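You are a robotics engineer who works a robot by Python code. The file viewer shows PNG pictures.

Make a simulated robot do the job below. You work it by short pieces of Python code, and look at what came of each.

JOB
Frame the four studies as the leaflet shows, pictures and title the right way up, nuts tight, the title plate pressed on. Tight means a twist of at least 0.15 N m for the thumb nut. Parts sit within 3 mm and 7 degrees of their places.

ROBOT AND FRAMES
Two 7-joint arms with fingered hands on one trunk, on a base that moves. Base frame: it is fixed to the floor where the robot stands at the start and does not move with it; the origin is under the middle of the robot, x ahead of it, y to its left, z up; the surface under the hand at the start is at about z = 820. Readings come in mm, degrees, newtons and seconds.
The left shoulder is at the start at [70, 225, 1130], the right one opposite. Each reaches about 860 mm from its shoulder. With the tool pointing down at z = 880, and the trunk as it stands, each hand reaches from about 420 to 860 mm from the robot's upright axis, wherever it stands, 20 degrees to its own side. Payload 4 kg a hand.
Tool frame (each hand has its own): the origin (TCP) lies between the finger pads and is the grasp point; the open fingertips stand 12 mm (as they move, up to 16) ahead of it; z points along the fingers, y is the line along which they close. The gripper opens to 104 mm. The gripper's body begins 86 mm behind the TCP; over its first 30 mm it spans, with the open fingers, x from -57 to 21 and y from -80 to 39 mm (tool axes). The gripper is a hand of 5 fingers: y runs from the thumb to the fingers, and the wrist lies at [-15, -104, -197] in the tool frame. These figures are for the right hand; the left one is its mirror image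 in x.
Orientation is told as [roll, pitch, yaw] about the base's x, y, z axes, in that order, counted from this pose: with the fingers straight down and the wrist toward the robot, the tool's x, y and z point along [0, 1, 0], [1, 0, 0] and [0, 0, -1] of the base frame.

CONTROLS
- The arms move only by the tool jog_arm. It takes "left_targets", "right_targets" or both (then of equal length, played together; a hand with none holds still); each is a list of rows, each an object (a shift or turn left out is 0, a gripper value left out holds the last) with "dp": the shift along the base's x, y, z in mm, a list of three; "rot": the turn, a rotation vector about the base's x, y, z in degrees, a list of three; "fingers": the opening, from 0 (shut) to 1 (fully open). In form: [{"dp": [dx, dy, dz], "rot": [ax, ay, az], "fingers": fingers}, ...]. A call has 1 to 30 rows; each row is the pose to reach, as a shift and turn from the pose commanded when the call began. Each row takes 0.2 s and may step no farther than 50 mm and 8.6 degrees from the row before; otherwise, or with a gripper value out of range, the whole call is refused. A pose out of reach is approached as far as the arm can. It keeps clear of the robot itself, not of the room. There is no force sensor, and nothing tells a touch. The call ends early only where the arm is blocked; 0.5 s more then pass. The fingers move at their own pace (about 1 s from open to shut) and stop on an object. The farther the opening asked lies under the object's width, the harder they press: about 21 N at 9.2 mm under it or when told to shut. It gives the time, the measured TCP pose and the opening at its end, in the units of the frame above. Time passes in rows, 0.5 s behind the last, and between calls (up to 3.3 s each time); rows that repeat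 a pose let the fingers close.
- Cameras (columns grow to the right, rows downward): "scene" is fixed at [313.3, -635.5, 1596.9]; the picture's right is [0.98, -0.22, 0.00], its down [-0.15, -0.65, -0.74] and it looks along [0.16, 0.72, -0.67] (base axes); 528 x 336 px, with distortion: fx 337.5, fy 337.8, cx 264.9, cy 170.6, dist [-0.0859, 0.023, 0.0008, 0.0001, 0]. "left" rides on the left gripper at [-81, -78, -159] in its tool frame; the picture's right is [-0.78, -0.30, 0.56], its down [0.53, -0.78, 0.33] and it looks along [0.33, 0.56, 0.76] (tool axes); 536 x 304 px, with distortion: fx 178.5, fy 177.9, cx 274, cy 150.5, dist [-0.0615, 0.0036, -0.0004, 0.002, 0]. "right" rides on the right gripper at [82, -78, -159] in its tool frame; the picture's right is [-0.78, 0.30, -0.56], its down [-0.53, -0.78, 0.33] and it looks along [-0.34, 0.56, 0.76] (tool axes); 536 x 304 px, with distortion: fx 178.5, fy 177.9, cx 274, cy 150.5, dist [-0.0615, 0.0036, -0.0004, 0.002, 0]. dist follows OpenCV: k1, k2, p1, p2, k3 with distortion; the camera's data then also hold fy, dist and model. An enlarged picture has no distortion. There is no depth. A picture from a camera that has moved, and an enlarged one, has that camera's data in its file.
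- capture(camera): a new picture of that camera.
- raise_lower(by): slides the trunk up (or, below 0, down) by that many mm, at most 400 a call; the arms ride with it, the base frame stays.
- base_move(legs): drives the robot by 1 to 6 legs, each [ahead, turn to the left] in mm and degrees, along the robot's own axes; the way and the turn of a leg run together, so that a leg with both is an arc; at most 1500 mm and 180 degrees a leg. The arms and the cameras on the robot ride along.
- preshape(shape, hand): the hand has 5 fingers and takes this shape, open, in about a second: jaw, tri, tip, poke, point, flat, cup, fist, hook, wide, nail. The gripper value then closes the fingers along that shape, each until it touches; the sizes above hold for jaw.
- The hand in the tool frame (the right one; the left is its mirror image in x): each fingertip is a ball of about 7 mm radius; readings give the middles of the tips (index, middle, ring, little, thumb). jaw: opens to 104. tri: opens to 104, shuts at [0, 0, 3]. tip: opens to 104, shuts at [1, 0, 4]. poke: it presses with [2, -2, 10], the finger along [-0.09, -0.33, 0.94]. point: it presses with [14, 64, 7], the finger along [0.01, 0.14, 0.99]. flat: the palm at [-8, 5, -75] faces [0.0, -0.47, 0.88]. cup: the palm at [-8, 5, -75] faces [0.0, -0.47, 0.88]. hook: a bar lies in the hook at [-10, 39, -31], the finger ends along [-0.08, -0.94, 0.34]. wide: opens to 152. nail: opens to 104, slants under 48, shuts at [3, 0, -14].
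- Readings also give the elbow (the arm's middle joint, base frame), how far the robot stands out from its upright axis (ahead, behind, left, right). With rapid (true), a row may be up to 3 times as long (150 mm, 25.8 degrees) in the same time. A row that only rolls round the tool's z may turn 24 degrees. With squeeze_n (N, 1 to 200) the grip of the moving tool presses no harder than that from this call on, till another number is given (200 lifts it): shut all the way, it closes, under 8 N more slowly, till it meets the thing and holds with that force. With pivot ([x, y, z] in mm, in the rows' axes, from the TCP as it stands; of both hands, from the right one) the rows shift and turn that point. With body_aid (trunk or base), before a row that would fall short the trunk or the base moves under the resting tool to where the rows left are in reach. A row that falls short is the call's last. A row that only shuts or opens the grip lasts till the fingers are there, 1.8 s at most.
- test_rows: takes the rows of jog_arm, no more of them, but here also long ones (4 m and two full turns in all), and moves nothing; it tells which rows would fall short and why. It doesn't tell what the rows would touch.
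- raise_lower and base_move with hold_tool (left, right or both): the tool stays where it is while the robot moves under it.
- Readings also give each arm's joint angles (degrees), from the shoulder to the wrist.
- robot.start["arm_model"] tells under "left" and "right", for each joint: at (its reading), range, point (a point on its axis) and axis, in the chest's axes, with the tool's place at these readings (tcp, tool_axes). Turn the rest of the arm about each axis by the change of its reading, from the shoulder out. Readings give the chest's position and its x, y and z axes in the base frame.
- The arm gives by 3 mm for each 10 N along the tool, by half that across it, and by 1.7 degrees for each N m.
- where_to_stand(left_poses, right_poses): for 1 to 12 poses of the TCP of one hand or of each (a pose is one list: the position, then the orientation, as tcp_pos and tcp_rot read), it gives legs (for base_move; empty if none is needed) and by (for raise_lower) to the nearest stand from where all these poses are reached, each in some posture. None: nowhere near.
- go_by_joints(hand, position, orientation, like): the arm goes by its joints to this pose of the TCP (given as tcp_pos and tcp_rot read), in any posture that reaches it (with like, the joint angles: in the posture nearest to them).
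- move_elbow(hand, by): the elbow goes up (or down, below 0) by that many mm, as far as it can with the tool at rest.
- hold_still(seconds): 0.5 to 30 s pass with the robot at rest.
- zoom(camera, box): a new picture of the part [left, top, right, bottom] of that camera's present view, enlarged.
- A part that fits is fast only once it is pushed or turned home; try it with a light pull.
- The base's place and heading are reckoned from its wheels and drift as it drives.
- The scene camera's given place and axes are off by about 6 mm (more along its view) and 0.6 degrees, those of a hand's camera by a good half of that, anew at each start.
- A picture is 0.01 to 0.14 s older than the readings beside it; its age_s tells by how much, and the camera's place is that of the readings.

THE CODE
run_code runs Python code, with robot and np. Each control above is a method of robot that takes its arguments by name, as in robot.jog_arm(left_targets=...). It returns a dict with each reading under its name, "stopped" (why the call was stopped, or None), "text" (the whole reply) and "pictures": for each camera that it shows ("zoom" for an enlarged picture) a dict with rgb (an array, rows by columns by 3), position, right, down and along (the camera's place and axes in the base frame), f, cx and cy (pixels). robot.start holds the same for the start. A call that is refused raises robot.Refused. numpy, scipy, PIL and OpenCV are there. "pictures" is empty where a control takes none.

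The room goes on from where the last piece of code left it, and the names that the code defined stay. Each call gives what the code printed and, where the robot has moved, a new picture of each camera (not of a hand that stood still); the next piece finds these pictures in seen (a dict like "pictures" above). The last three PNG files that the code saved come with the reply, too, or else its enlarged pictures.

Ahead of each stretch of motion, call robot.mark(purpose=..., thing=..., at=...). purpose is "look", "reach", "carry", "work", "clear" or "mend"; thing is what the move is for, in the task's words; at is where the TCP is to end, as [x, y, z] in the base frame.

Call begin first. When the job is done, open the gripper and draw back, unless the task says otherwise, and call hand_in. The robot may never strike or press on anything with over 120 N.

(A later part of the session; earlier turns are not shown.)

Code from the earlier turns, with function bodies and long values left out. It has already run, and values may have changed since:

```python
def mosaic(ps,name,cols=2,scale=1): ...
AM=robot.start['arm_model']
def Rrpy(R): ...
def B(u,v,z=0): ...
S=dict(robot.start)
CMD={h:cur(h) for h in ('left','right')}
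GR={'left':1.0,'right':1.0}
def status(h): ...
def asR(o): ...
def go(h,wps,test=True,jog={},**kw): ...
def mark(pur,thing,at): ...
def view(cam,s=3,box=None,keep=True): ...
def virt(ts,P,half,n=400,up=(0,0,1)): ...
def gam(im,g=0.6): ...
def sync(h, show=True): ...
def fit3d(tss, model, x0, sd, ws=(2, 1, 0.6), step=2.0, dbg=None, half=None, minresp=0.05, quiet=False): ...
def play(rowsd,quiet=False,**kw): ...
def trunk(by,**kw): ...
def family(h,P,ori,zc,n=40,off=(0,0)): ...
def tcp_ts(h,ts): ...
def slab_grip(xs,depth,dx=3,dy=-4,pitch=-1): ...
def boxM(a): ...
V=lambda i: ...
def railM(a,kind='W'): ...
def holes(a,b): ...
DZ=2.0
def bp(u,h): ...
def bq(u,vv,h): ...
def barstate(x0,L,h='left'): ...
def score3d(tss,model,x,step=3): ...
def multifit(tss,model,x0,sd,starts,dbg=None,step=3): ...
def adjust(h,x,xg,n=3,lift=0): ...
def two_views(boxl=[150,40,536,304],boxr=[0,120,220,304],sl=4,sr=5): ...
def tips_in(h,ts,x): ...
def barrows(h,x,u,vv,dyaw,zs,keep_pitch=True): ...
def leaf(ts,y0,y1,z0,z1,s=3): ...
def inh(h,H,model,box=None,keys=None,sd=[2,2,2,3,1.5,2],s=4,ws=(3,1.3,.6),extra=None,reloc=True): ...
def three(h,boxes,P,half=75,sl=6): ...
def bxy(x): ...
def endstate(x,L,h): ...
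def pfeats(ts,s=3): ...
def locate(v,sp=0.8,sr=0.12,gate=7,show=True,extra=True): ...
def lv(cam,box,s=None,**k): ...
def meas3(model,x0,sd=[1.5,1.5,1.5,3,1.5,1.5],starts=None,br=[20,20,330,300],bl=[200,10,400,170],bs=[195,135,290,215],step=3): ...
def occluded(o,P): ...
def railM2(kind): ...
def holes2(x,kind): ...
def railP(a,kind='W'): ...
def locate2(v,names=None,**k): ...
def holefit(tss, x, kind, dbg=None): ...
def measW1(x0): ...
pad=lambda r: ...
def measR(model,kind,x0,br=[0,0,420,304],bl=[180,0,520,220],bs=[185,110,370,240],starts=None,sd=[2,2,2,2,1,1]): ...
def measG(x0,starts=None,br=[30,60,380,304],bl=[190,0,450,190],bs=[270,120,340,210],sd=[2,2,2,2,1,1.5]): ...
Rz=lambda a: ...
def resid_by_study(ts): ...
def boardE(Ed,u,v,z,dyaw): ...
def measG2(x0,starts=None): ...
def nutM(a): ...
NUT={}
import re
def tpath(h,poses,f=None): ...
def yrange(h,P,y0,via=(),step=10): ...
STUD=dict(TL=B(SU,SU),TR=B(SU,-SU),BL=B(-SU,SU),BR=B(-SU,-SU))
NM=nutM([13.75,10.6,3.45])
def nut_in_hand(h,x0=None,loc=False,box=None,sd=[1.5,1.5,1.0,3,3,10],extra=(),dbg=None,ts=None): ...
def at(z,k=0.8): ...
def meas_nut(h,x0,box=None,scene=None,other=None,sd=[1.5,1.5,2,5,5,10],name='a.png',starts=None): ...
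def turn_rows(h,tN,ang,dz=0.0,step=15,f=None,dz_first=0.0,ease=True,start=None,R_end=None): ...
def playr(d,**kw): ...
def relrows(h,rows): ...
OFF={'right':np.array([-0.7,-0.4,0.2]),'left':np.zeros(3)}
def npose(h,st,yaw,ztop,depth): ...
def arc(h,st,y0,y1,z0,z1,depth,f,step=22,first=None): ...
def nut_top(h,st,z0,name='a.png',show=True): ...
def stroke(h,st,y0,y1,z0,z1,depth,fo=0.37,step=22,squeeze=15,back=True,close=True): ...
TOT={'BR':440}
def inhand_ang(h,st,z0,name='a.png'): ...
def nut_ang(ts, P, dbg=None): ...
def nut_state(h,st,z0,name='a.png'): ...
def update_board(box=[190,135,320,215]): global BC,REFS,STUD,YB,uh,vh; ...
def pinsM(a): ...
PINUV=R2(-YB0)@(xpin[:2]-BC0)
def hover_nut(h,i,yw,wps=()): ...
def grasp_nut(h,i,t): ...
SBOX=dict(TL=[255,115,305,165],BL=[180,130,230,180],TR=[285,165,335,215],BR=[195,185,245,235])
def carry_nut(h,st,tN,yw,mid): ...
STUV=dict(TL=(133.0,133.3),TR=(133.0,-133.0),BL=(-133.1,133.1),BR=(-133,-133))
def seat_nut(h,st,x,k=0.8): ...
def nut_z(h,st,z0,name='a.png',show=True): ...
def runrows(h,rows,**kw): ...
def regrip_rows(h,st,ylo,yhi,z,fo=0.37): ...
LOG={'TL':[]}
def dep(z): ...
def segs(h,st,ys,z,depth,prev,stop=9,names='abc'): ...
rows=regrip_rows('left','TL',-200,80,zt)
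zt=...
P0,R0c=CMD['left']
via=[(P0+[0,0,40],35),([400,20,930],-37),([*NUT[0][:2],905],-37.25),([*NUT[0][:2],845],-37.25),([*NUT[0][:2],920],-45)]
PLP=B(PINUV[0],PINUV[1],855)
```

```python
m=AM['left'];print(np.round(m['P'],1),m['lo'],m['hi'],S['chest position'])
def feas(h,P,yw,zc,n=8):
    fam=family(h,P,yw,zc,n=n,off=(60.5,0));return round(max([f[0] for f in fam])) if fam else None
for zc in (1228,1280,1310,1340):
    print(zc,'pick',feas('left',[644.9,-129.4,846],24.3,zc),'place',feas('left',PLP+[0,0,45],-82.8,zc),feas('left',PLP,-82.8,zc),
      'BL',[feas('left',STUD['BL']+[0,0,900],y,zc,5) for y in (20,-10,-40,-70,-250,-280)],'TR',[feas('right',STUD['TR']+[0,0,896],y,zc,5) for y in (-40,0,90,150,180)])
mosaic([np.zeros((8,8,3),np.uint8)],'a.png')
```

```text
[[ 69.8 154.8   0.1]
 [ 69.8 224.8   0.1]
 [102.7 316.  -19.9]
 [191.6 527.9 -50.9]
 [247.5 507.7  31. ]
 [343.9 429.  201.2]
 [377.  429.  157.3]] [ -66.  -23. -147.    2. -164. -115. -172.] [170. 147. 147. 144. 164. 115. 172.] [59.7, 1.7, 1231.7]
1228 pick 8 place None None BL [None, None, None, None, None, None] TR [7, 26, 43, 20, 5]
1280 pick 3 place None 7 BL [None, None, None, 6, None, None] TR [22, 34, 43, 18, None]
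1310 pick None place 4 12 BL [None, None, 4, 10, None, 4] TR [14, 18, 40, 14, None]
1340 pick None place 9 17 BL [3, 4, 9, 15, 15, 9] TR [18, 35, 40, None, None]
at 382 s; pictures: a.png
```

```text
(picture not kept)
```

```python
P0,R0c=CMD['left']
mark('clear','thumb nut',P0+[0,0,108])
r=play({'left':[(P0,R0c,0.46),(P0+[0,0,8],R0c,0.46)]})
r=trunk(100);sync('left');sync('right');print(S['chest position'])
update_board()
tS=lv('scene',[190,115,330,240]);dbg=[]
for st in ('TL','BR'):
    x=fit3d([tS],lambda a:NM,[*B(*STUV[st])[:2],894.4,0,0,dict(TL=22,BR=17.6)[st]],[.3,.3,1,.1,.1,3],ws=(2,1,.6),dbg=dbg);print(st,bxy(x).round(2))
mosaic(dbg,'b.png',2,0.6)
print(yrange('left',STUD['BL']+[0,0,896],-100,[([380,20,930],-37),([*NUT[0][:2],845],-37.25),([*NUT[0][:2],920],-37.25)],step=10))
mark('reach','thumb nut',[*NUT[0][:2],878])
t=hover_nut('left',0,-37.25,[([385,-25,935],-32,0.42)])
```

```text
left t 384.2 pos [555.8, 290.9, 904.6] rot [0.2, 0.0, 35.0] w 48.0 | cmd [558.5 290.8 903.1] [ 0.  0. 35.] | q [82.1, 58.9, -106.0, 119.6, 37.7, -81.4, 107.4] chest 1230.0 stopped None
sync left [-0.8   0.92  0.31] [0.17 0.17 0.09] cam-tcp [ 0.42  0.18 -0.86]
sync right [ 0.97 -0.31 -0.04] [ 0.13 -0.11 -0.01] cam-tcp [-0.61 -0.58  0.66]
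[60.9, 0.7, 1328.2]
board moved [ 1.03 -1.02 -0.3 ] 1102 res 0.15
fit [558.57 289.63 895.44   0.04  -0.03  22.43] sd [0.12 0.28 0.23 0.1  0.1  1.78] inl [(195, 203)]
TL [132.61 133.49 895.44   0.04  -0.03  15.53]
fit [327.25  -6.84 894.96   0.03  -0.02  20.12] sd [0.06 0.28 0.33 0.1  0.1  1.28] inl [(191, 203)]
BR [-132.66 -133.04  894.96    0.03   -0.02   13.22]
[(-140, "the arm would meet the robot's body"), (100, "the arm would meet the robot's body")]
left t 389.1 pos [362.2, -65.9, 878.5] rot [0.0, 0.1, -36.9] w 39.8 | cmd [361.  -64.8 878. ] [  0.    0.  -37.3] | q [62.1, 12.2, -119.3, 117.4, 9.9, -73.2, 92.0] chest 1328.2 stopped None
fit [362.57 -66.45 851.93   0.     0.     7.33] sd [0.15 0.06 0.27 1.  ] inl [(114, 128)]
nut in tool [ 0.6  -1.34 23.96] [[-9.2, 27.1, 3.6], [9.1, 26.9, 4.7], [-0.3, -28.1, 3.0]] cmd-act [-2.4  3.   0.1]
at 389 s; pictures: scene, right, left, b.png, a.png
```

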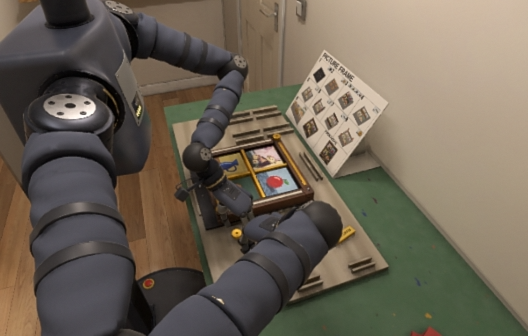

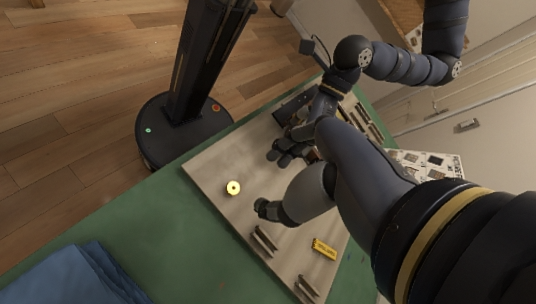

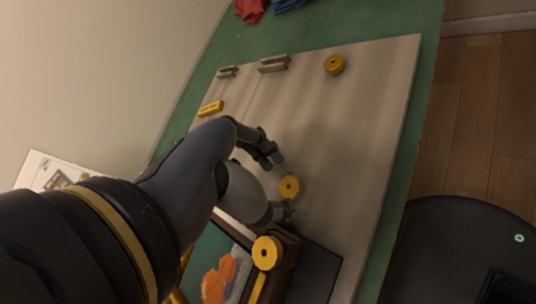

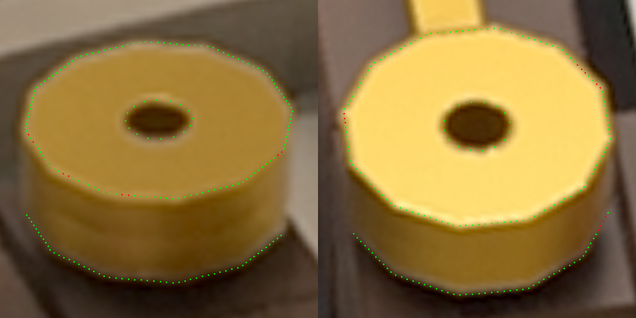

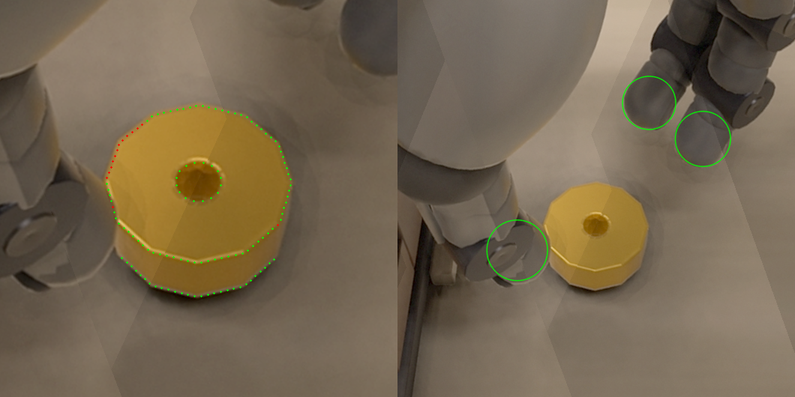

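```python
tN=grasp_nut('left',0,t)
P0=CMD['left'][0].copy()
for y0 in (0,-60): print(yrange('left',STUD['BL']+[0,0,896],y0,[(P0+[0,0,65],-37.25)],step=8))
```

```text
left t 389.8 pos [360.9, -64.7, 853.7] rot [0.0, 0.0, -36.9] w 39.8 | cmd [360.6 -64.  852.2] [  0.    0.  -37.3] | q [59.4, 12.4, -120.5, 113.9, 6.9, -70.8, 92.2] chest 1328.3 stopped None
[np.float64(0.87), np.float64(0.86), np.float64(0.83)]
fit [360.7  -63.9  852.29   0.27  -0.55   4.73] sd [0.16 0.06 0.25 0.55 0.35 0.9 ] inl [(118, 192)]
nut in tool [-0.43 -0.78 -0.14] tilt [-0.6 -0.2]
[[-8.7, 14.9, 4.4], [8.7, 15.8, 3.5], [0.7, -19.1, 3.0]] 19.4 cmd-act [-1.   0.1 -1.9]
[('start fails', 'joint 4 at its end (1 is at the shoulder)'), ('start fails', 'joint 4 at its end (1 is at the shoulder)')]
[(-212, "the arm would meet the robot's body"), (108, "the arm would meet the robot's body")]
at 391 s; pictures: scene, left, b.png
```

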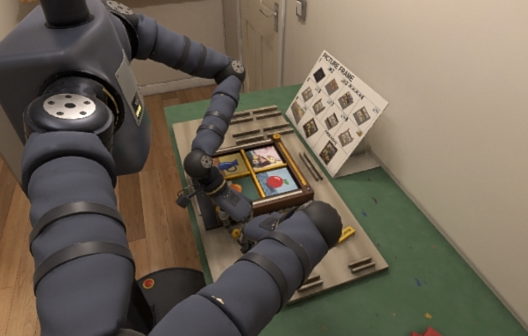

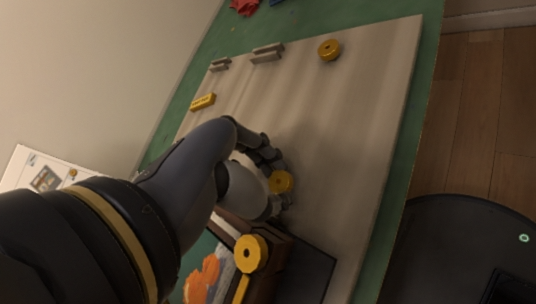

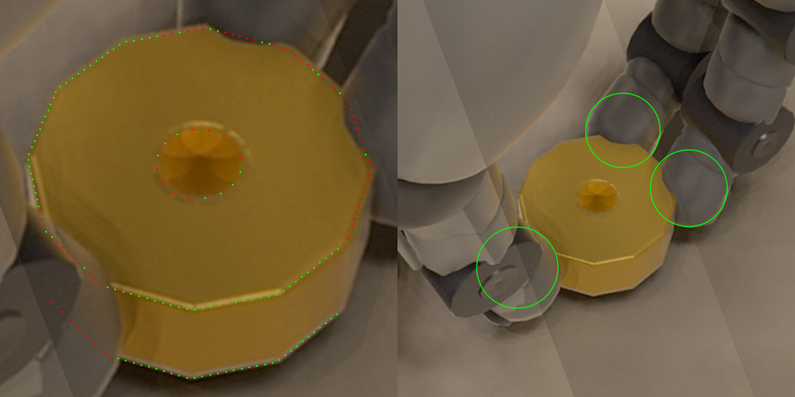

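```python
OFF['left']=np.array([-0.5,0.3,-0.5])
Ph=STUD['BL']+[0,0,906+DZ]-asR(-62)@tN+OFF['left']
mark('carry','thumb nut',Ph)
r=go('left',[(P0+[0,0,25],None,0,20),(P0+[2,4,78],-42,0),([335,130,926],-62,0),(Ph+[0,0,10],-62,0),(Ph,-62,0)],blend=15,v0=8,vend=5)
if r: x,tN,pT,RT=meas_nut('left',np.r_[STUD['BL'][:2],906,0,0,0],scene=SBOX['BL'],sd=[2,2,2,4,4,10])
```

```text
left t 393.9 pos [295.8, 257.5, 909.7] rot [-0.2, 0.0, -61.6] w 16.9 | cmd [295.2 257.  907.4] [  0.   0. -62.] | q [71.3, 91.1, -130.5, 134.1, 43.1, -14.6, -2.6] chest 1327.9 stopped None
locate left 1183 inl 839 med 0.20 e [-0.5  -0.31 -0.15 -0.   -0.08  0.07]
[np.float64(0.8), np.float64(0.8), np.float64(0.79), np.float64(0.79), np.float64(0.79), np.float64(0.79)]
fit [295.46 258.39 907.6    2.48  -1.7    6.97] sd [0.07 0.05 0.1  0.51 0.35 0.86] inl [(149, 192), (133, 214)]
nut [-132.35  134.09  907.6     2.48   -1.7     0.07] in tool [-0.31 -1.45 -0.56] cmd-act [-1.23 -0.22 -1.69] tips [[-9.7, 13.6, 4.1], [9.2, 15.4, 4.7], [0.7, -19.1, 3.0]]
at 394 s; pictures: scene, left, a.png
```

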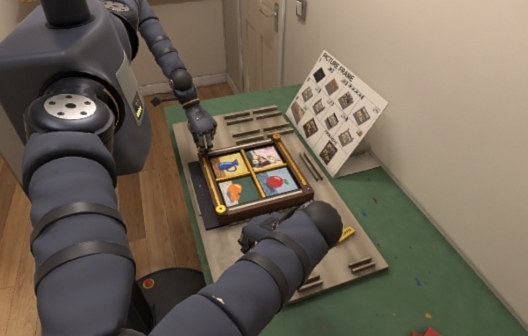

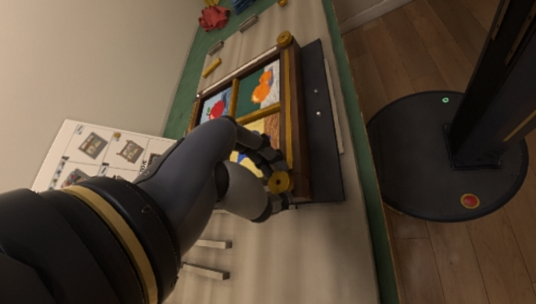

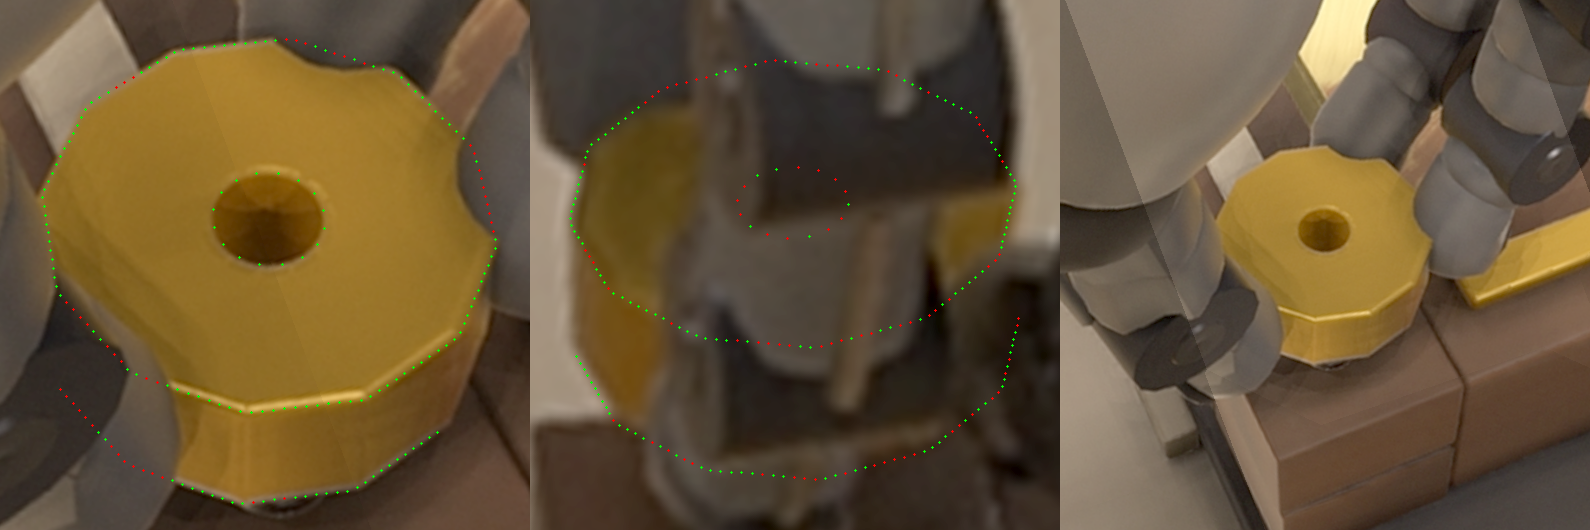

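```python
x[:3]+=[0.3,-0.1,-0.4]
x,tN,pT,RT=seat_nut('left','BL',x,0.7)
```

```text
left t 395.1 pos [293.5, 256.6, 901.8] rot [-1.9, -1.2, -62.3] w 16.9 | cmd [294.3 256.1 898. ] [ -1.7  -1.2 -62. ] | q [69.7, 89.3, -130.2, 131.6, 49.0, -11.5, -7.7] chest 1327.4 stopped None
locate left 1160 inl 837 med 0.20 e [ 0.36  0.51 -1.04  0.   -0.04  0.2 ]
[np.float64(0.81), np.float64(0.81), np.float64(0.8), np.float64(0.8), np.float64(0.8), np.float64(0.79)]
fit [294.29 257.52 899.46   0.15  -0.94   8.62] sd [0.07 0.05 0.1  0.46 0.34 0.85] inl [(130, 192), (120, 203)]
nut [-133.62  133.36  899.46    0.15   -0.94    1.72] in tool [ 0.15 -2.11 -1.76] cmd-act [-0.84  0.55 -1.75] tips [[-9.6, 13.0, 3.9], [9.2, 15.4, 4.7], [0.7, -19.1, 3.0]]
at 395 s; pictures: scene, left, a.png
```

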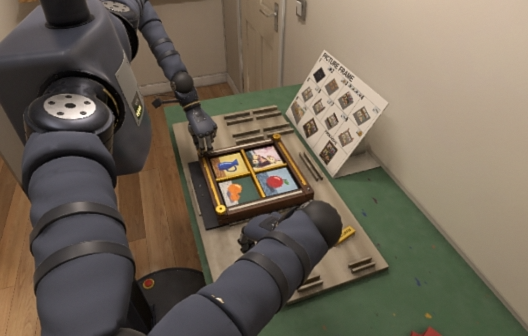

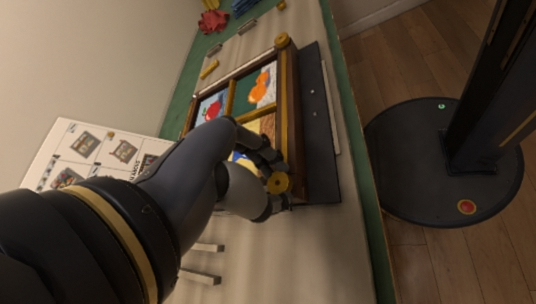

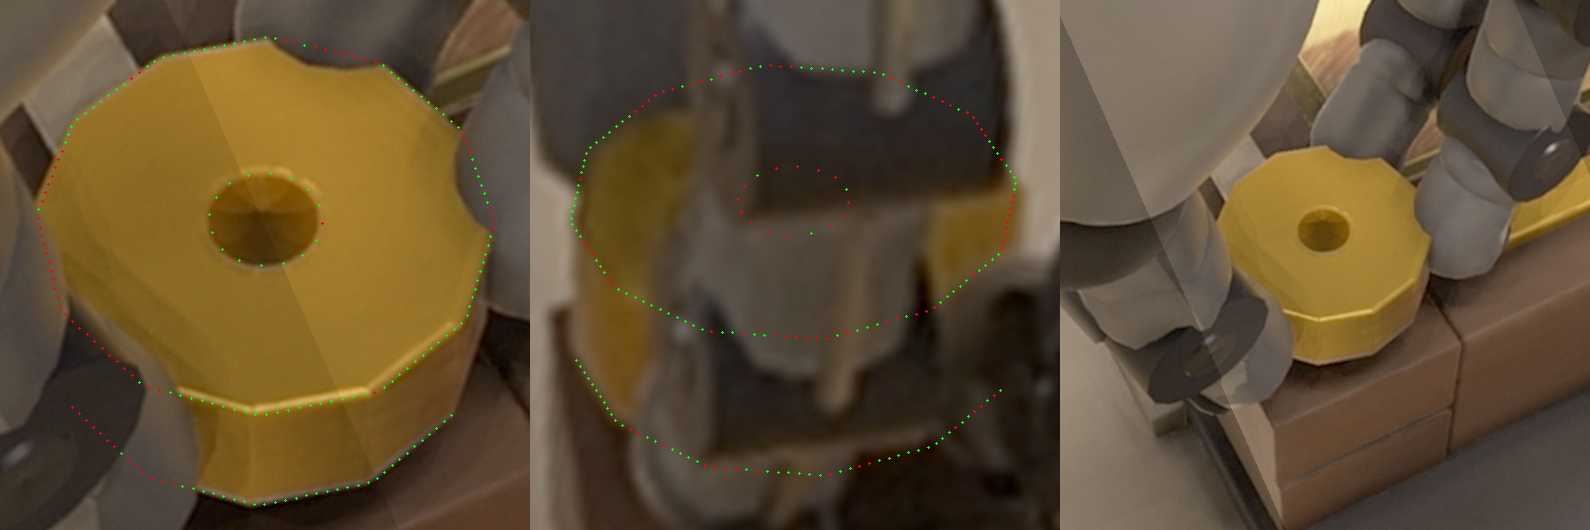

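```python
Pn=STUD['BL']+[0,0,898]
def seqtest(h,P,ys,step=35):
    poses=[]
    for a,b in zip(ys[:-1],ys[1:]):
        n=int(np.ceil(abs(b-a)/step));poses+=[(P,a+(b-a)*k/n) for k in range(1,n+1)]
    rows=[(np.array(p),asR(y),GR[h]) for p,y in poses][:30]
    try: t=robot.test_rows(**{h+'_targets':relrows(h,rows)})['text']
    except robot.Refused as e: return str(e)[:100]
    m=re.search(r'would fall short: row (\d+)',t);return 'ok' if not m else (int(m.group(1)),poses[int(m.group(1))-1][1],t[t.find('('):][:80])
for lo,hi in ((-200,80),(-200,60),(-190,90),(-140,90),(-220,30),(-260,-20),(-300,-20)): print(lo,hi,seqtest('left',Pn,[-62,lo,hi,lo]))
```

```text
-200 80 ok
-200 60 ok
-190 90 ok
-140 90 ok
-220 30 ok
-260 -20 ok
-300 -20 ok
at 395 s; pictures: scene
```

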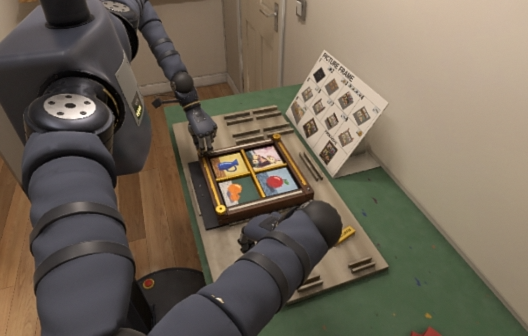

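```python
rows=turn_rows('left',tN,-208,dz=0.6,dz_first=0.8,step=18)
mark('work','thumb nut',rows[-1][0]);TOT['BL']=0;t0=S['t']
if runrows('left',rows):
    TOT['BL']+=208;print(S['t']-t0,len(rows));status('left');m=nut_z('left','BL',898.2,'a.png');LOG['BL']=[m]
    for lo,hi in ((-270,0),(-270,20),(-290,-20),(-200,80)): print(lo,hi,seqtest('left',Pn,[-270,hi,lo,hi]))
```

```text
3.1999999999999886 13
left t 398.3 pos [295.3, 259.1, 899.0] rot [-2.1, -1.0, 90.2] w 17.7 | cmd [293.6 260.1 896.6] [-1.7 -1.2 90. ] | q [76.7, 31.5, -139.9, 134.9, 54.5, -97.6, -149.9] chest 1327.3 stopped None
z axis 898.62 joint [-133.12  133.36  898.22] ang 8.9 (q 0.35) yaw 90 rel 8.9 twist read 0.22 cam 0.18 cmd-act [-1.7  1.3 -1.5] tool [ 0.4 -1.3 -2.2] w 17.7
-270 0 ok
-270 20 ok
-290 -20 ok
-200 80 ok
at 398 s; pictures: scene, left, a.png
```

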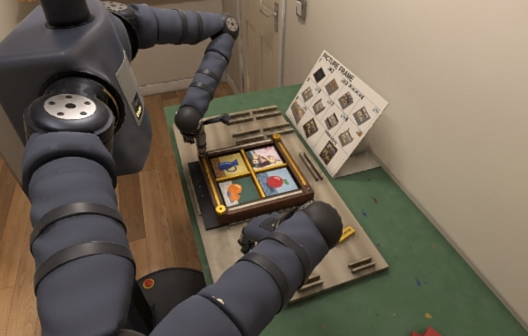

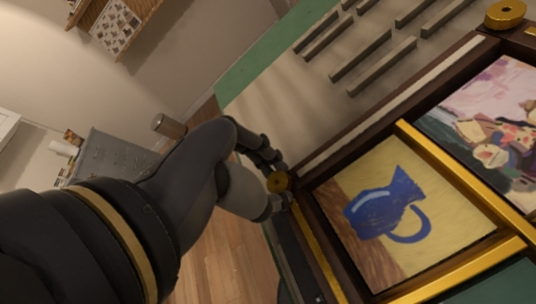

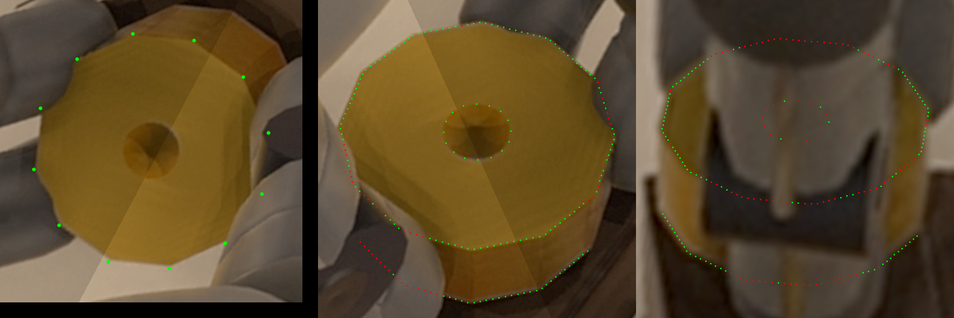

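```python
OFF['left']=np.array([-0.6,0.4,-0.8]);zt=898.2
def rundown(h,st,ylo,yhi,zt,n,sq=15):
    for k in range(n):
        dz=(yhi-ylo)/385;ycur=Rrpy(CMD[h][1])[2];ycur=ylo+(ycur-ylo+180)%360-180
        rows=regrip_rows(h,st,ycur,yhi,zt)+arc(h,st,yhi,ylo,zt,zt-dz,dep(zt-dz),0,23)
        mark('work','thumb nut',rows[-1][0]);t0=S['t']
        if not runrows(h,rows,squeeze_n=sq): break
        TOT[st]+=yhi-ylo;zt-=dz;m=nut_z(h,st,zt,'a.png');lag=(m['a']-(LOG[st][-1]['a']-(yhi-ylo))+8)%30-8;LOG[st].append(m)
        print('   total',TOT[st],'expected z %.2f lag %.1f time %.1f'%(zt,lag,S['t']-t0),S[h+'_joint angles'])
        if abs(m['zj']-zt)>0.9 or lag>9 or np.linalg.norm(m['off'][:2])>4: break
    return zt
zt=rundown('left','BL',-270,-5,zt,4)
```

```text
z axis 897.95 joint [-132.99  133.12  897.95] ang 20.9 (q 0.33) yaw 90 rel 20.9 twist read -0.10 cam -0.04 cmd-act [ 3.4  0.7 -0.7] tool [-3.7 -0.4 -2.5] w 17.8
   total 473 expected z 897.51 lag 7.0 time 9.7 [77.7, 32.2, -139.9, 134.8, 56.0, -95.4, -152.8]
z axis 897.26 joint [-133.02  132.61  897.73] ang 27.7 (q 0.27) yaw 90 rel 27.7 twist read 0.20 cam 0.24 cmd-act [ 9.9 -0.1 -0.4] tool [-10.3  -1.8  -3.4] w 12.0
   total 738 expected z 896.82 lag 1.8 time 10.0 [75.9, 34.2, -138.1, 135.4, 55.0, -97.1, -153.7]
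at 418 s; pictures: scene, left, a.png
```

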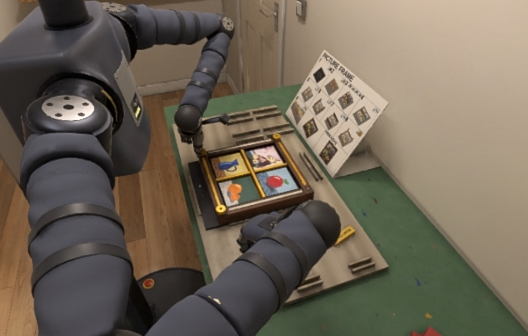

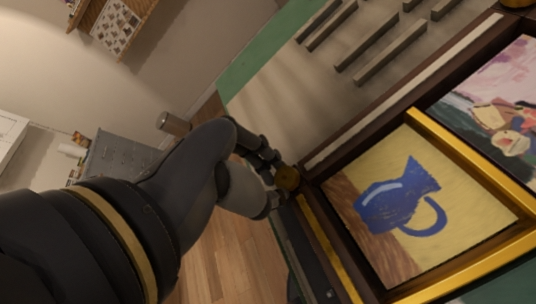

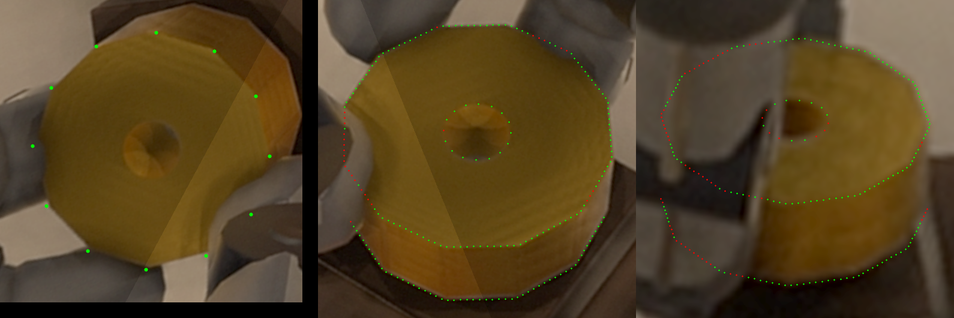

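```python
def cmd_probe(h):
    t=robot.test_rows(**{h+'_targets':[{'dp':[0,0,0]}]})['text'];T=np.array(eval(t[t.rfind('[['):].split('\n')[0]))
    F=np.array(S[h+'_fingertips']);p,R=CMD[h];return (T-F@R.T).mean(0)
status('left');print('robot cmd',cmd_probe('left').round(1),'my cmd',CMD['left'][0].round(1),S['left_fingertips'])
print('right',cmd_probe('right').round(1),CMD['right'][0].round(1),S['right_tcp_pos'])
print(S['text'][:1500])
tS=lv('scene',[190,135,320,215]);resid_by_study(tS)
mosaic([np.zeros((8,8,3),np.uint8)],'a.png')
```

```text
left t 418.0 pos [285.3, 258.3, 897.3] rot [0.7, 0.2, 90.2] w 12.0 | cmd [294.5 258.4 896.1] [ 0.  0. 90.] | q [75.9, 34.2, -138.1, 135.4, 55.0, -97.1, -153.7] chest 1324.2 stopped None
robot cmd [294.  258.  896.9] my cmd [294.5 258.4 896.1] [[-7.1, 15.5, 4.3], [9.9, 6.0, 0.3], [25.2, -5.0, -64.4], [36.3, -5.2, -71.2], [1.5, -14.3, 1.6]]
right [ 386.2 -275.2 1025. ] [ 386.  -275.3 1025. ] [384.1, -275.4, 1025.9]
t: 418.0
left_tcp_pos: [285.3, 258.3, 897.3]
left_tcp_rot: [0.7, 0.2, 90.2]
left_grip_width: 12.0
left_shape: tri
left_fingertips: [[-7.1, 15.5, 4.3], [9.9, 6.0, 0.3], [25.2, -5.0, -64.4], [36.3, -5.2, -71.2], [1.5, -14.3, 1.6]]
left_joint angles: [75.9, 34.2, -138.1, 135.4, 55.0, -97.1, -153.7]
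left_elbow: [398.0, 400.6, 1243.0]
right_tcp_pos: [384.1, -275.4, 1025.9]
right_tcp_rot: [-0.3, 0.0, 118.9]
right_grip_width: 43.7
right_shape: tri
right_fingertips: [[9.4, 29.2, 4.1], [-8.2, 29.4, 4.0], [-24.9, -7.1, -55.1], [-36.7, -7.7, -60.6], [-0.2, -30.1, 2.7]]
right_joint angles: [72.2, 78.5, -90.0, 118.7, 116.6, -71.5, -88.4]
right_elbow: [213.1, -545.6, 1300.0]
left joints allow a turn about the tool's z of: [30.0, -190.0]
trunk travel left (down, up): [-822.0, 118.0]
robot x, y, heading: [60.2, 1.2, 0.1]
stands out: [445.0, 270.0, 477.0, 612.0]
chest position: [58.1, -0.1, 1324.2]
chest axes: [[1.0, 0.0003, 0.002], [-0.0002, 1.0, -0.0002], [-0.002, 0.0002, 1.0]]
TL [(0, 108, [0.39, 1.05]), (1, 188, [0.38, 1.05]), (2, 332, [0.36, 0.92])]
TR [(0, 125, [0.33, 0.54]), (1, 23, [0.59, 0.19]), (2, 283, [0.36, 0.56])]
BL [(0, 92, [0.31, 1.02]), (1, 130, [0.31, 1.02]), (2, 163, [0.32, 1.01])]
BR [(0, 168, [0.32, 0.47]), (1, 272, [0.31, 0.28]), (2, 310, [0.29, 0.51])]
at 418 s; pictures: scene, a.png
```

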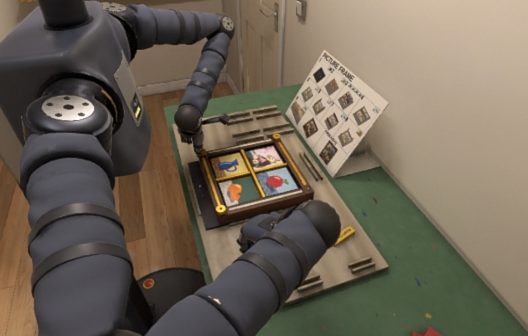

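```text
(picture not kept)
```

```python
def rundown(h,st,ylo,yhi,zt,n,sq=9,step=18,fo=0.38,wide=False):
    for k in range(n):
        dz=(yhi-ylo)/385;ycur=Rrpy(CMD[h][1])[2];ycur=ylo+(ycur-ylo+180)%360-180
        rows=regrip_rows(h,st,ycur,yhi,zt,0.46 if wide and k==0 else fo)+arc(h,st,yhi,ylo,zt,zt-dz,dep(zt-dz),0,step)
        mark('work','thumb nut',rows[-1][0]);t0=S['t']
        if not runrows(h,rows,squeeze_n=sq): break
        TOT[st]+=yhi-ylo;zt-=dz;m=nut_z(h,st,zt,'a.png');lag=(m['a']-(LOG[st][-1]['a']-(yhi-ylo))+8)%30-8;LOG[st].append(m)
        print('   total',TOT[st],'expected z %.2f lag %.1f time %.1f rows %d'%(zt,lag,S['t']-t0,len(rows)),S[h+'_joint angles'])
        if abs(m['zj']-zt)>1.1 or lag>9 or np.linalg.norm(m['off'][:2])>4: break
    return zt
update_board();zt=896.85
zt=rundown('left','BL',-270,-65,zt,3,wide=True)
```

```text
board moved [0.26 0.76 0.03] 1068 res 0.14
z axis 896.32 joint [-133.99  133.32  895.41] ang 19.9 (q 0.12) yaw 90 rel 19.9 twist read 1.00 cam 0.42 cmd-act [-8.9 -4.6  0.1] tool [ 9.6 -5.6 -2. ] w 0.0
   total 943 expected z 896.32 lag 17.3 time 8.6 rows 25 [76.4, 34.6, -137.5, 134.3, 54.9, -97.5, -153.8]
at 427 s; pictures: scene, right, left, a.png
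```

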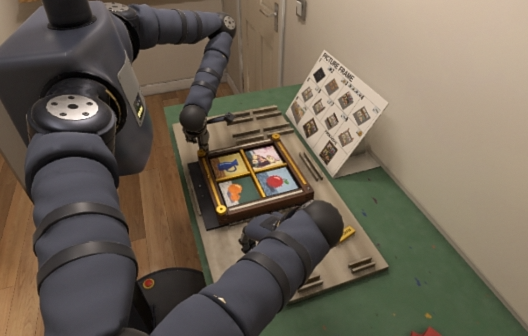

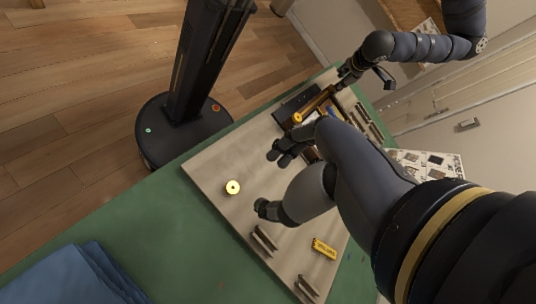

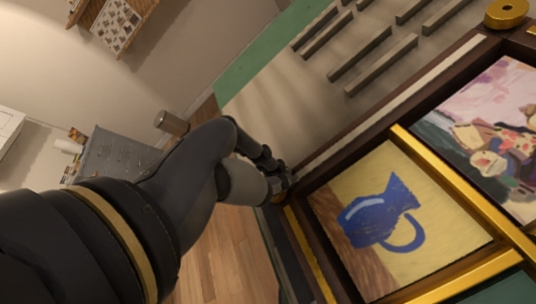

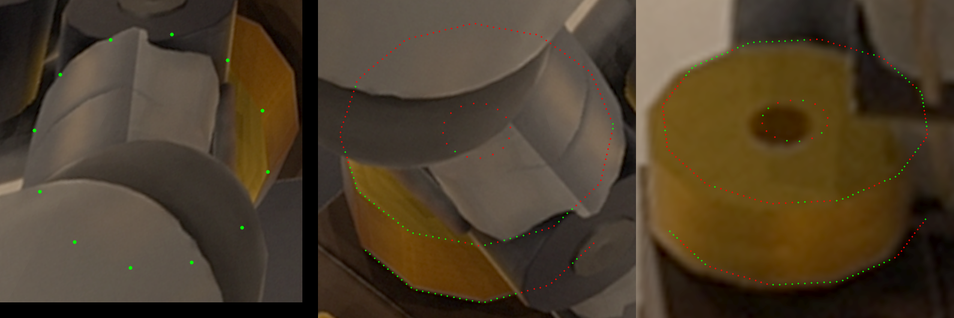

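```python
P0,R0c=CMD['left']
mark('mend','thumb nut',P0)
r=play({'left':[(P0,R0c,0.46)]})
m=nut_z('left','BL',896.4,'a.png')
rows=arc('left','BL',-270,-115,896.4,896.4,5.4,0.42,20);t0=S['t']
if runrows('left',rows):
    print(S['t']-t0,len(rows));status('left');m=nut_z('left','BL',896.4,'b.png')
update_board()
```

```text
left t 428.6 pos [293.0, 256.6, 897.0] rot [-0.1, 0.3, 89.8] w 47.7 | cmd [294.7 259.1 895.6] [ 0.  0. 90.] | q [75.9, 34.1, -137.8, 135.0, 54.5, -97.4, -153.9] chest 1325.2 stopped None
z axis 896.39 joint [-133.02  132.53  896.95] ang 6.7 (q 0.52) yaw 90 rel 6.7 twist read -0.20 cam -0.77 cmd-act [ 0.4 -0.6  0. ] tool [-0.9 -2.3 -3.4] w 47.7
2.2999999999999545 9
left t 430.9 pos [293.6, 256.4, 896.3] rot [-0.3, -0.1, -114.8] w 42.9 | cmd [294.  257.7 895.7] [   0.    0. -115.] | q [63.2, 77.9, -111.8, 122.3, 102.0, -43.9, -89.7] chest 1328.7 stopped None
z axis 895.89 joint [-133.35  133.24  896.18] ang 7.7 (q 0.41) yaw -115 rel 2.7 twist read 0.20 cam -0.05 cmd-act [-0.8  2.6 -0.2] tool [-1.3 -2.7 -2.3] w 42.9
board moved [0.25 0.46 0.34] 1106 res 0.14
at 431 s; pictures: scene, left, a.png, b.png
```

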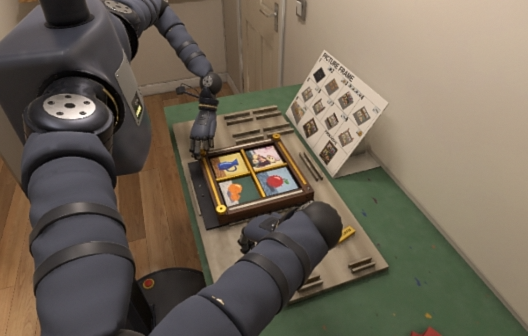

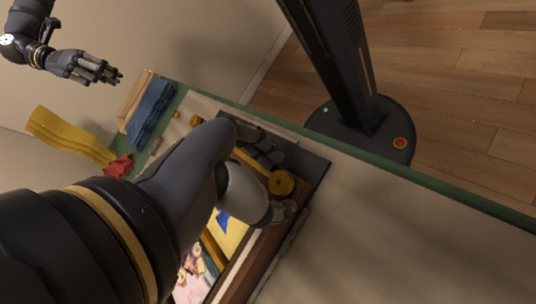

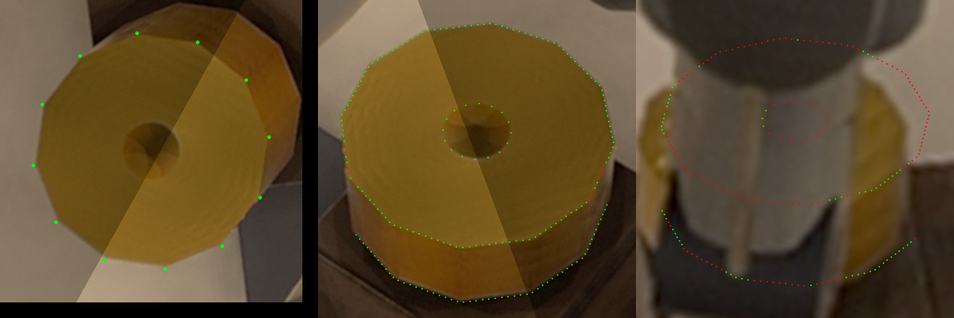

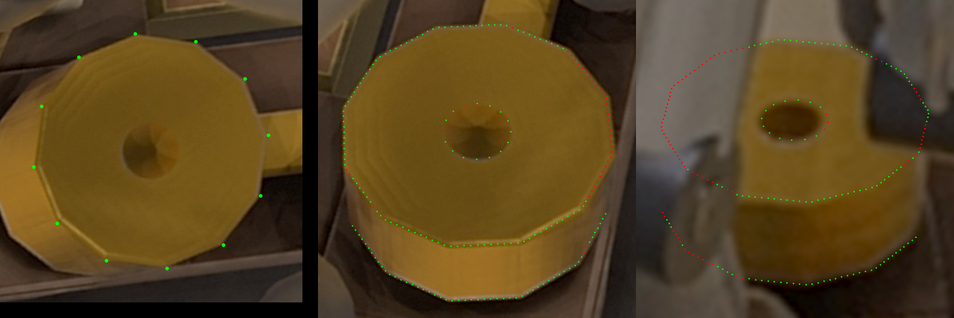

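```python
OFF['left']=np.array([-0.3,1.0,-0.5]);zt=896.2
p,R=npose('left','BL',-115,zt,dep(zt))
rows=[(p,R,0.38),(p,R,0)]+arc('left','BL',-115,-272,zt,zt-0.41,dep(zt-.41),0,18)
mark('work','thumb nut',rows[-1][0]);t0=S['t']
if runrows('left',rows,squeeze_n=12):
    TOT['BL']+=157;zt-=0.41;print(S['t']-t0,len(rows));m2=nut_z('left','BL',zt,'b.png');print('lag',(m2['a']-(m['a']-157)+8)%30-8);LOG['BL'].append(m2)
    if np.linalg.norm(m2['off'][:2])<3.5: zt=rundown('left','BL',-272,-112,zt,2,sq=12)
```

```text
3.900000000000034 12
z axis 896.07 joint [-133.31  133.32  895.55] ang 28.9 (q 0.32) yaw 88 rel 0.9 twist read 0.00 cam 0.07 cmd-act [-1.1  0.9 -0.2] tool [ 1.4 -0.7 -2. ] w 22.5
lag -1.7430573
z axis 895.71 joint [-133.41  133.36  895.02] ang 10.2 (q 0.34) yaw 88 rel 12.2 twist read 0.60 cam 0.58 cmd-act [-1.   0.4 -0.4] tool [ 1.3 -1.2 -1.4] w 18.3
   total 1260 expected z 895.37 lag 21.3 time 6.3 rows 20 [75.0, 34.6, -137.2, 134.7, 53.2, -98.6, -155.4]
at 441 s; pictures: scene, left, b.png, a.png
```

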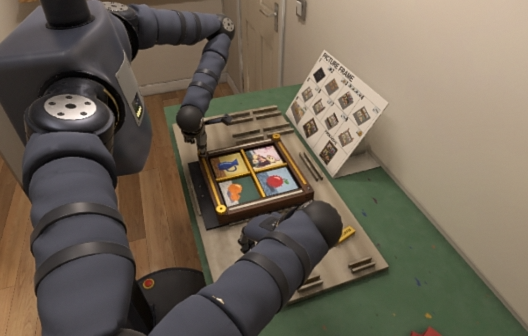

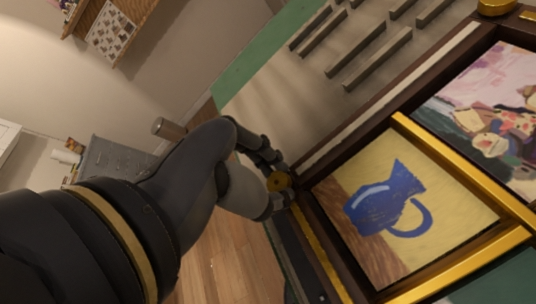

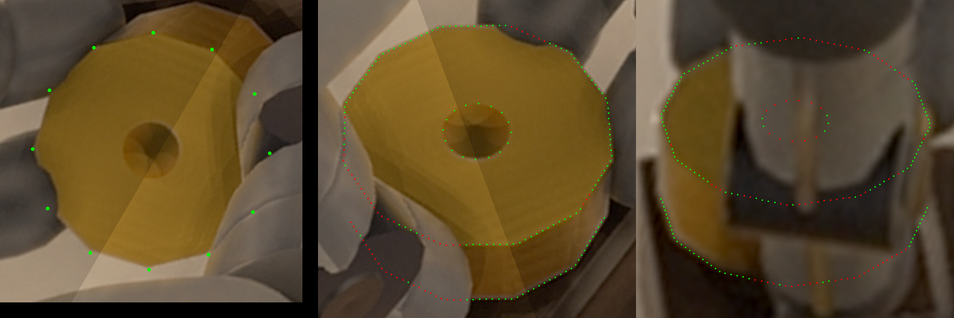

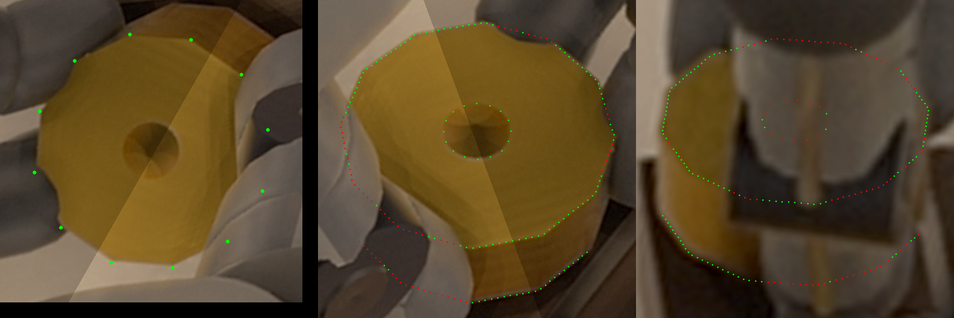

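```python
OFF['left']=np.array([-0.5,0.8,-0.5])
zt=rundown('left','BL',-272,-112,zt,1,sq=14)
```

```text
z axis 895.27 joint [-133.25  133.26  894.83] ang 21.1 (q 0.24) yaw 88 rel 23.1 twist read 0.60 cam 0.75 cmd-act [-0.1 -0.5 -0.3] tool [ 0.  -1.8 -1.3] w 18.2
   total 1420 expected z 894.96 lag 20.8 time 6.4 rows 20 [74.6, 35.3, -137.0, 135.0, 52.5, -98.8, -155.6]
at 447 s; pictures: scene, a.png
```

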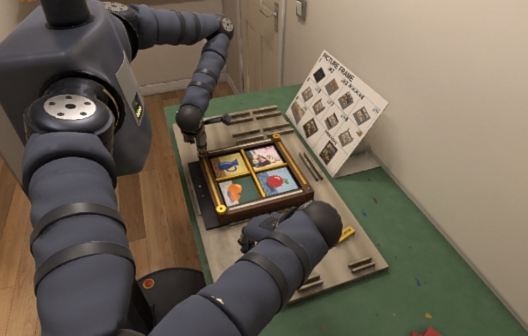

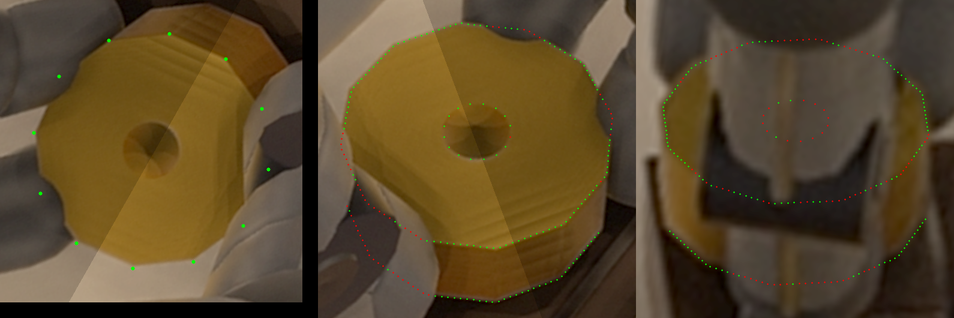

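```python
def segs(h,st,ys,z,depth,prev,stop=10,names='abc'):
    for k,(ya,yb) in enumerate(zip(ys[:-1],ys[1:])):
        if not runrows(h,arc(h,st,ya,yb,z,z-abs(yb-ya)/400,depth,0,17 if abs(yb-ya)>30 else 13)): break
        z-=abs(yb-ya)/400;TOT[st]+=ya-yb;m=nut_z(h,st,z,names[k%3]+'.png');lag=(m['rel']-prev['rel']+5)%30-5;print('   part',ya,yb,'lag %.1f'%lag);prev=m
        if lag>stop or np.linalg.norm(m['off'][:2])>3.8: break
    return prev,yb,z
zt=894.9
rows=regrip_rows('left','BL',-272,-112,zt);rows.insert(-1,rows[-2])
mark('work','thumb nut',rows[-1][0])
if runrows('left',rows,squeeze_n=200):
    m0=nut_z('left','BL',zt,'c.png')
    m,yl,zt=segs('left','BL',[-112,-152,-177,-202,-227,-252,-275],zt,4.6,m0)
print(TOT,yl)
```

```text
z axis 894.58 joint [-133.5   133.35  895.24] ang 20.7 (q 0.43) yaw -112 rel 12.7 twist read -0.20 cam -0.11 cmd-act [ 2.8  3.1 -0.5] tool [ 1.8 -4.3 -1.6] w 21.2
z axis 895.42 joint [-133.55  133.27  895.  ] ang 8.6 (q 0.34) yaw -152 rel 10.6 twist read 0.60 cam 0.74 cmd-act [2.1 1.3 0.4] tool [ 0.6 -2.8 -2.2] w 15.4
   part -112 -152 lag -2.1
z axis 895.34 joint [-133.47  133.25  895.1 ] ang 6.4 (q 0.33) yaw -177 rel 3.4 twist read 0.70 cam 0.76 cmd-act [ 2.3 -0.4  0.4] tool [ 1.4 -3.  -2.4] w 14.9
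   part -152 -177 lag 22.8
{'BR': 1608, 'TL': 1645, 'BL': 1485} -177
at 454 s; pictures: scene, left, c.png, a.png, b.png
```

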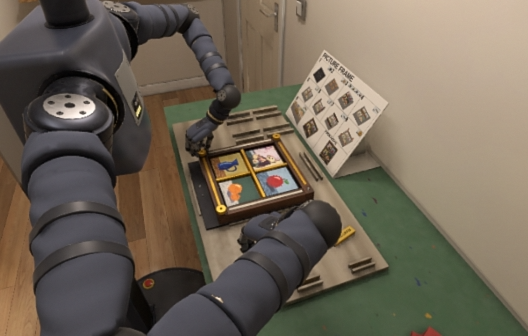

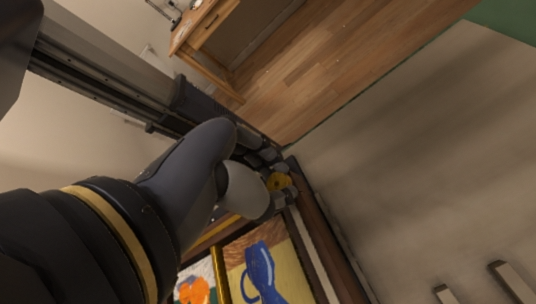

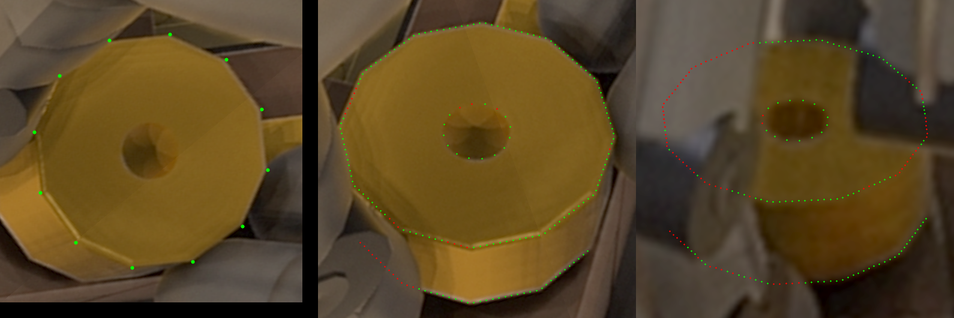

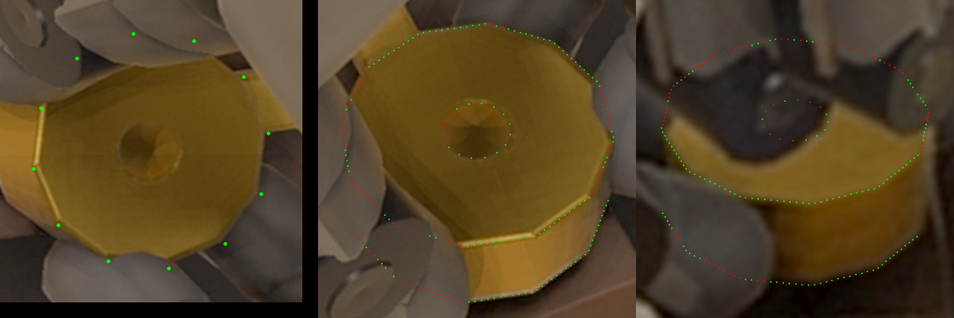

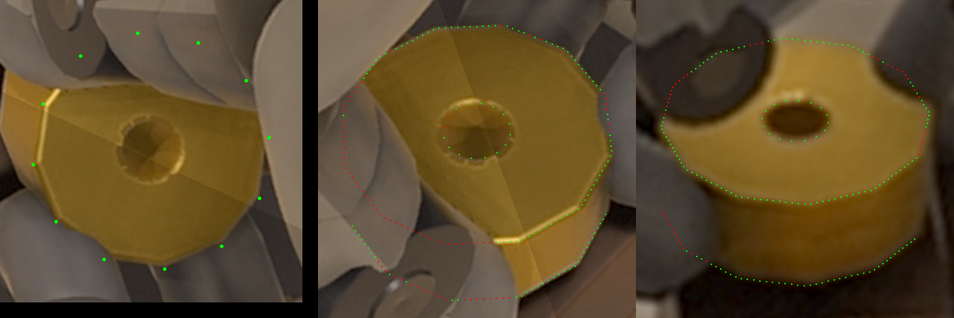

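```python
print(S['left_fingertips']);status('left')
v=view('left',6,[136,60,420,304],keep=False);ts=locate(v);tS=lv('scene',[180,115,330,240]);tR=lv('right',[260,40,400,150],6)
pT,RT=tcp_ts('left',ts);print('tips z',(np.array(S['left_fingertips'])@RT.T+pT-[0,0,DZ]-B(*STUV['BL'])).round(1).tolist())
ims=[gam(virt(t,B(*STUV['BL'],886),30,500)['rgb'],0.6) for t in (ts,tS,tR)]
mosaic(ims,'a.png',3)
```

```text
[[-9.3, 11.2, 3.3], [10.1, 11.8, 4.8], [25.4, -4.7, -65.8], [36.7, -5.1, -69.7], [-8.8, -17.8, 2.1]]
left t 454.3 pos [291.6, 260.9, 896.6] rot [-0.2, -0.2, -176.3] w 14.9 | cmd [293.4 258.4 895.1] [   0.    0. -177.] | q [67.6, 59.3, -112.6, 119.6, 92.9, -76.0, -118.5] chest 1327.1 stopped None
locate left 1147 inl 978 med 0.15 e [ 0.25  0.35  1.28 -0.01  0.02 -0.12]
locate right 299 inl 242 med 0.18 e [ 1.02 -1.32  0.45 -0.11 -0.03 -0.07]
tips z [[-15.3, 9.8, 889.4], [-14.6, -9.6, 887.8], [3.2, -24.1, 958.3], [4.3, -35.4, 962.1], [13.7, 11.2, 890.5]]
at 454 s; pictures: a.png
```

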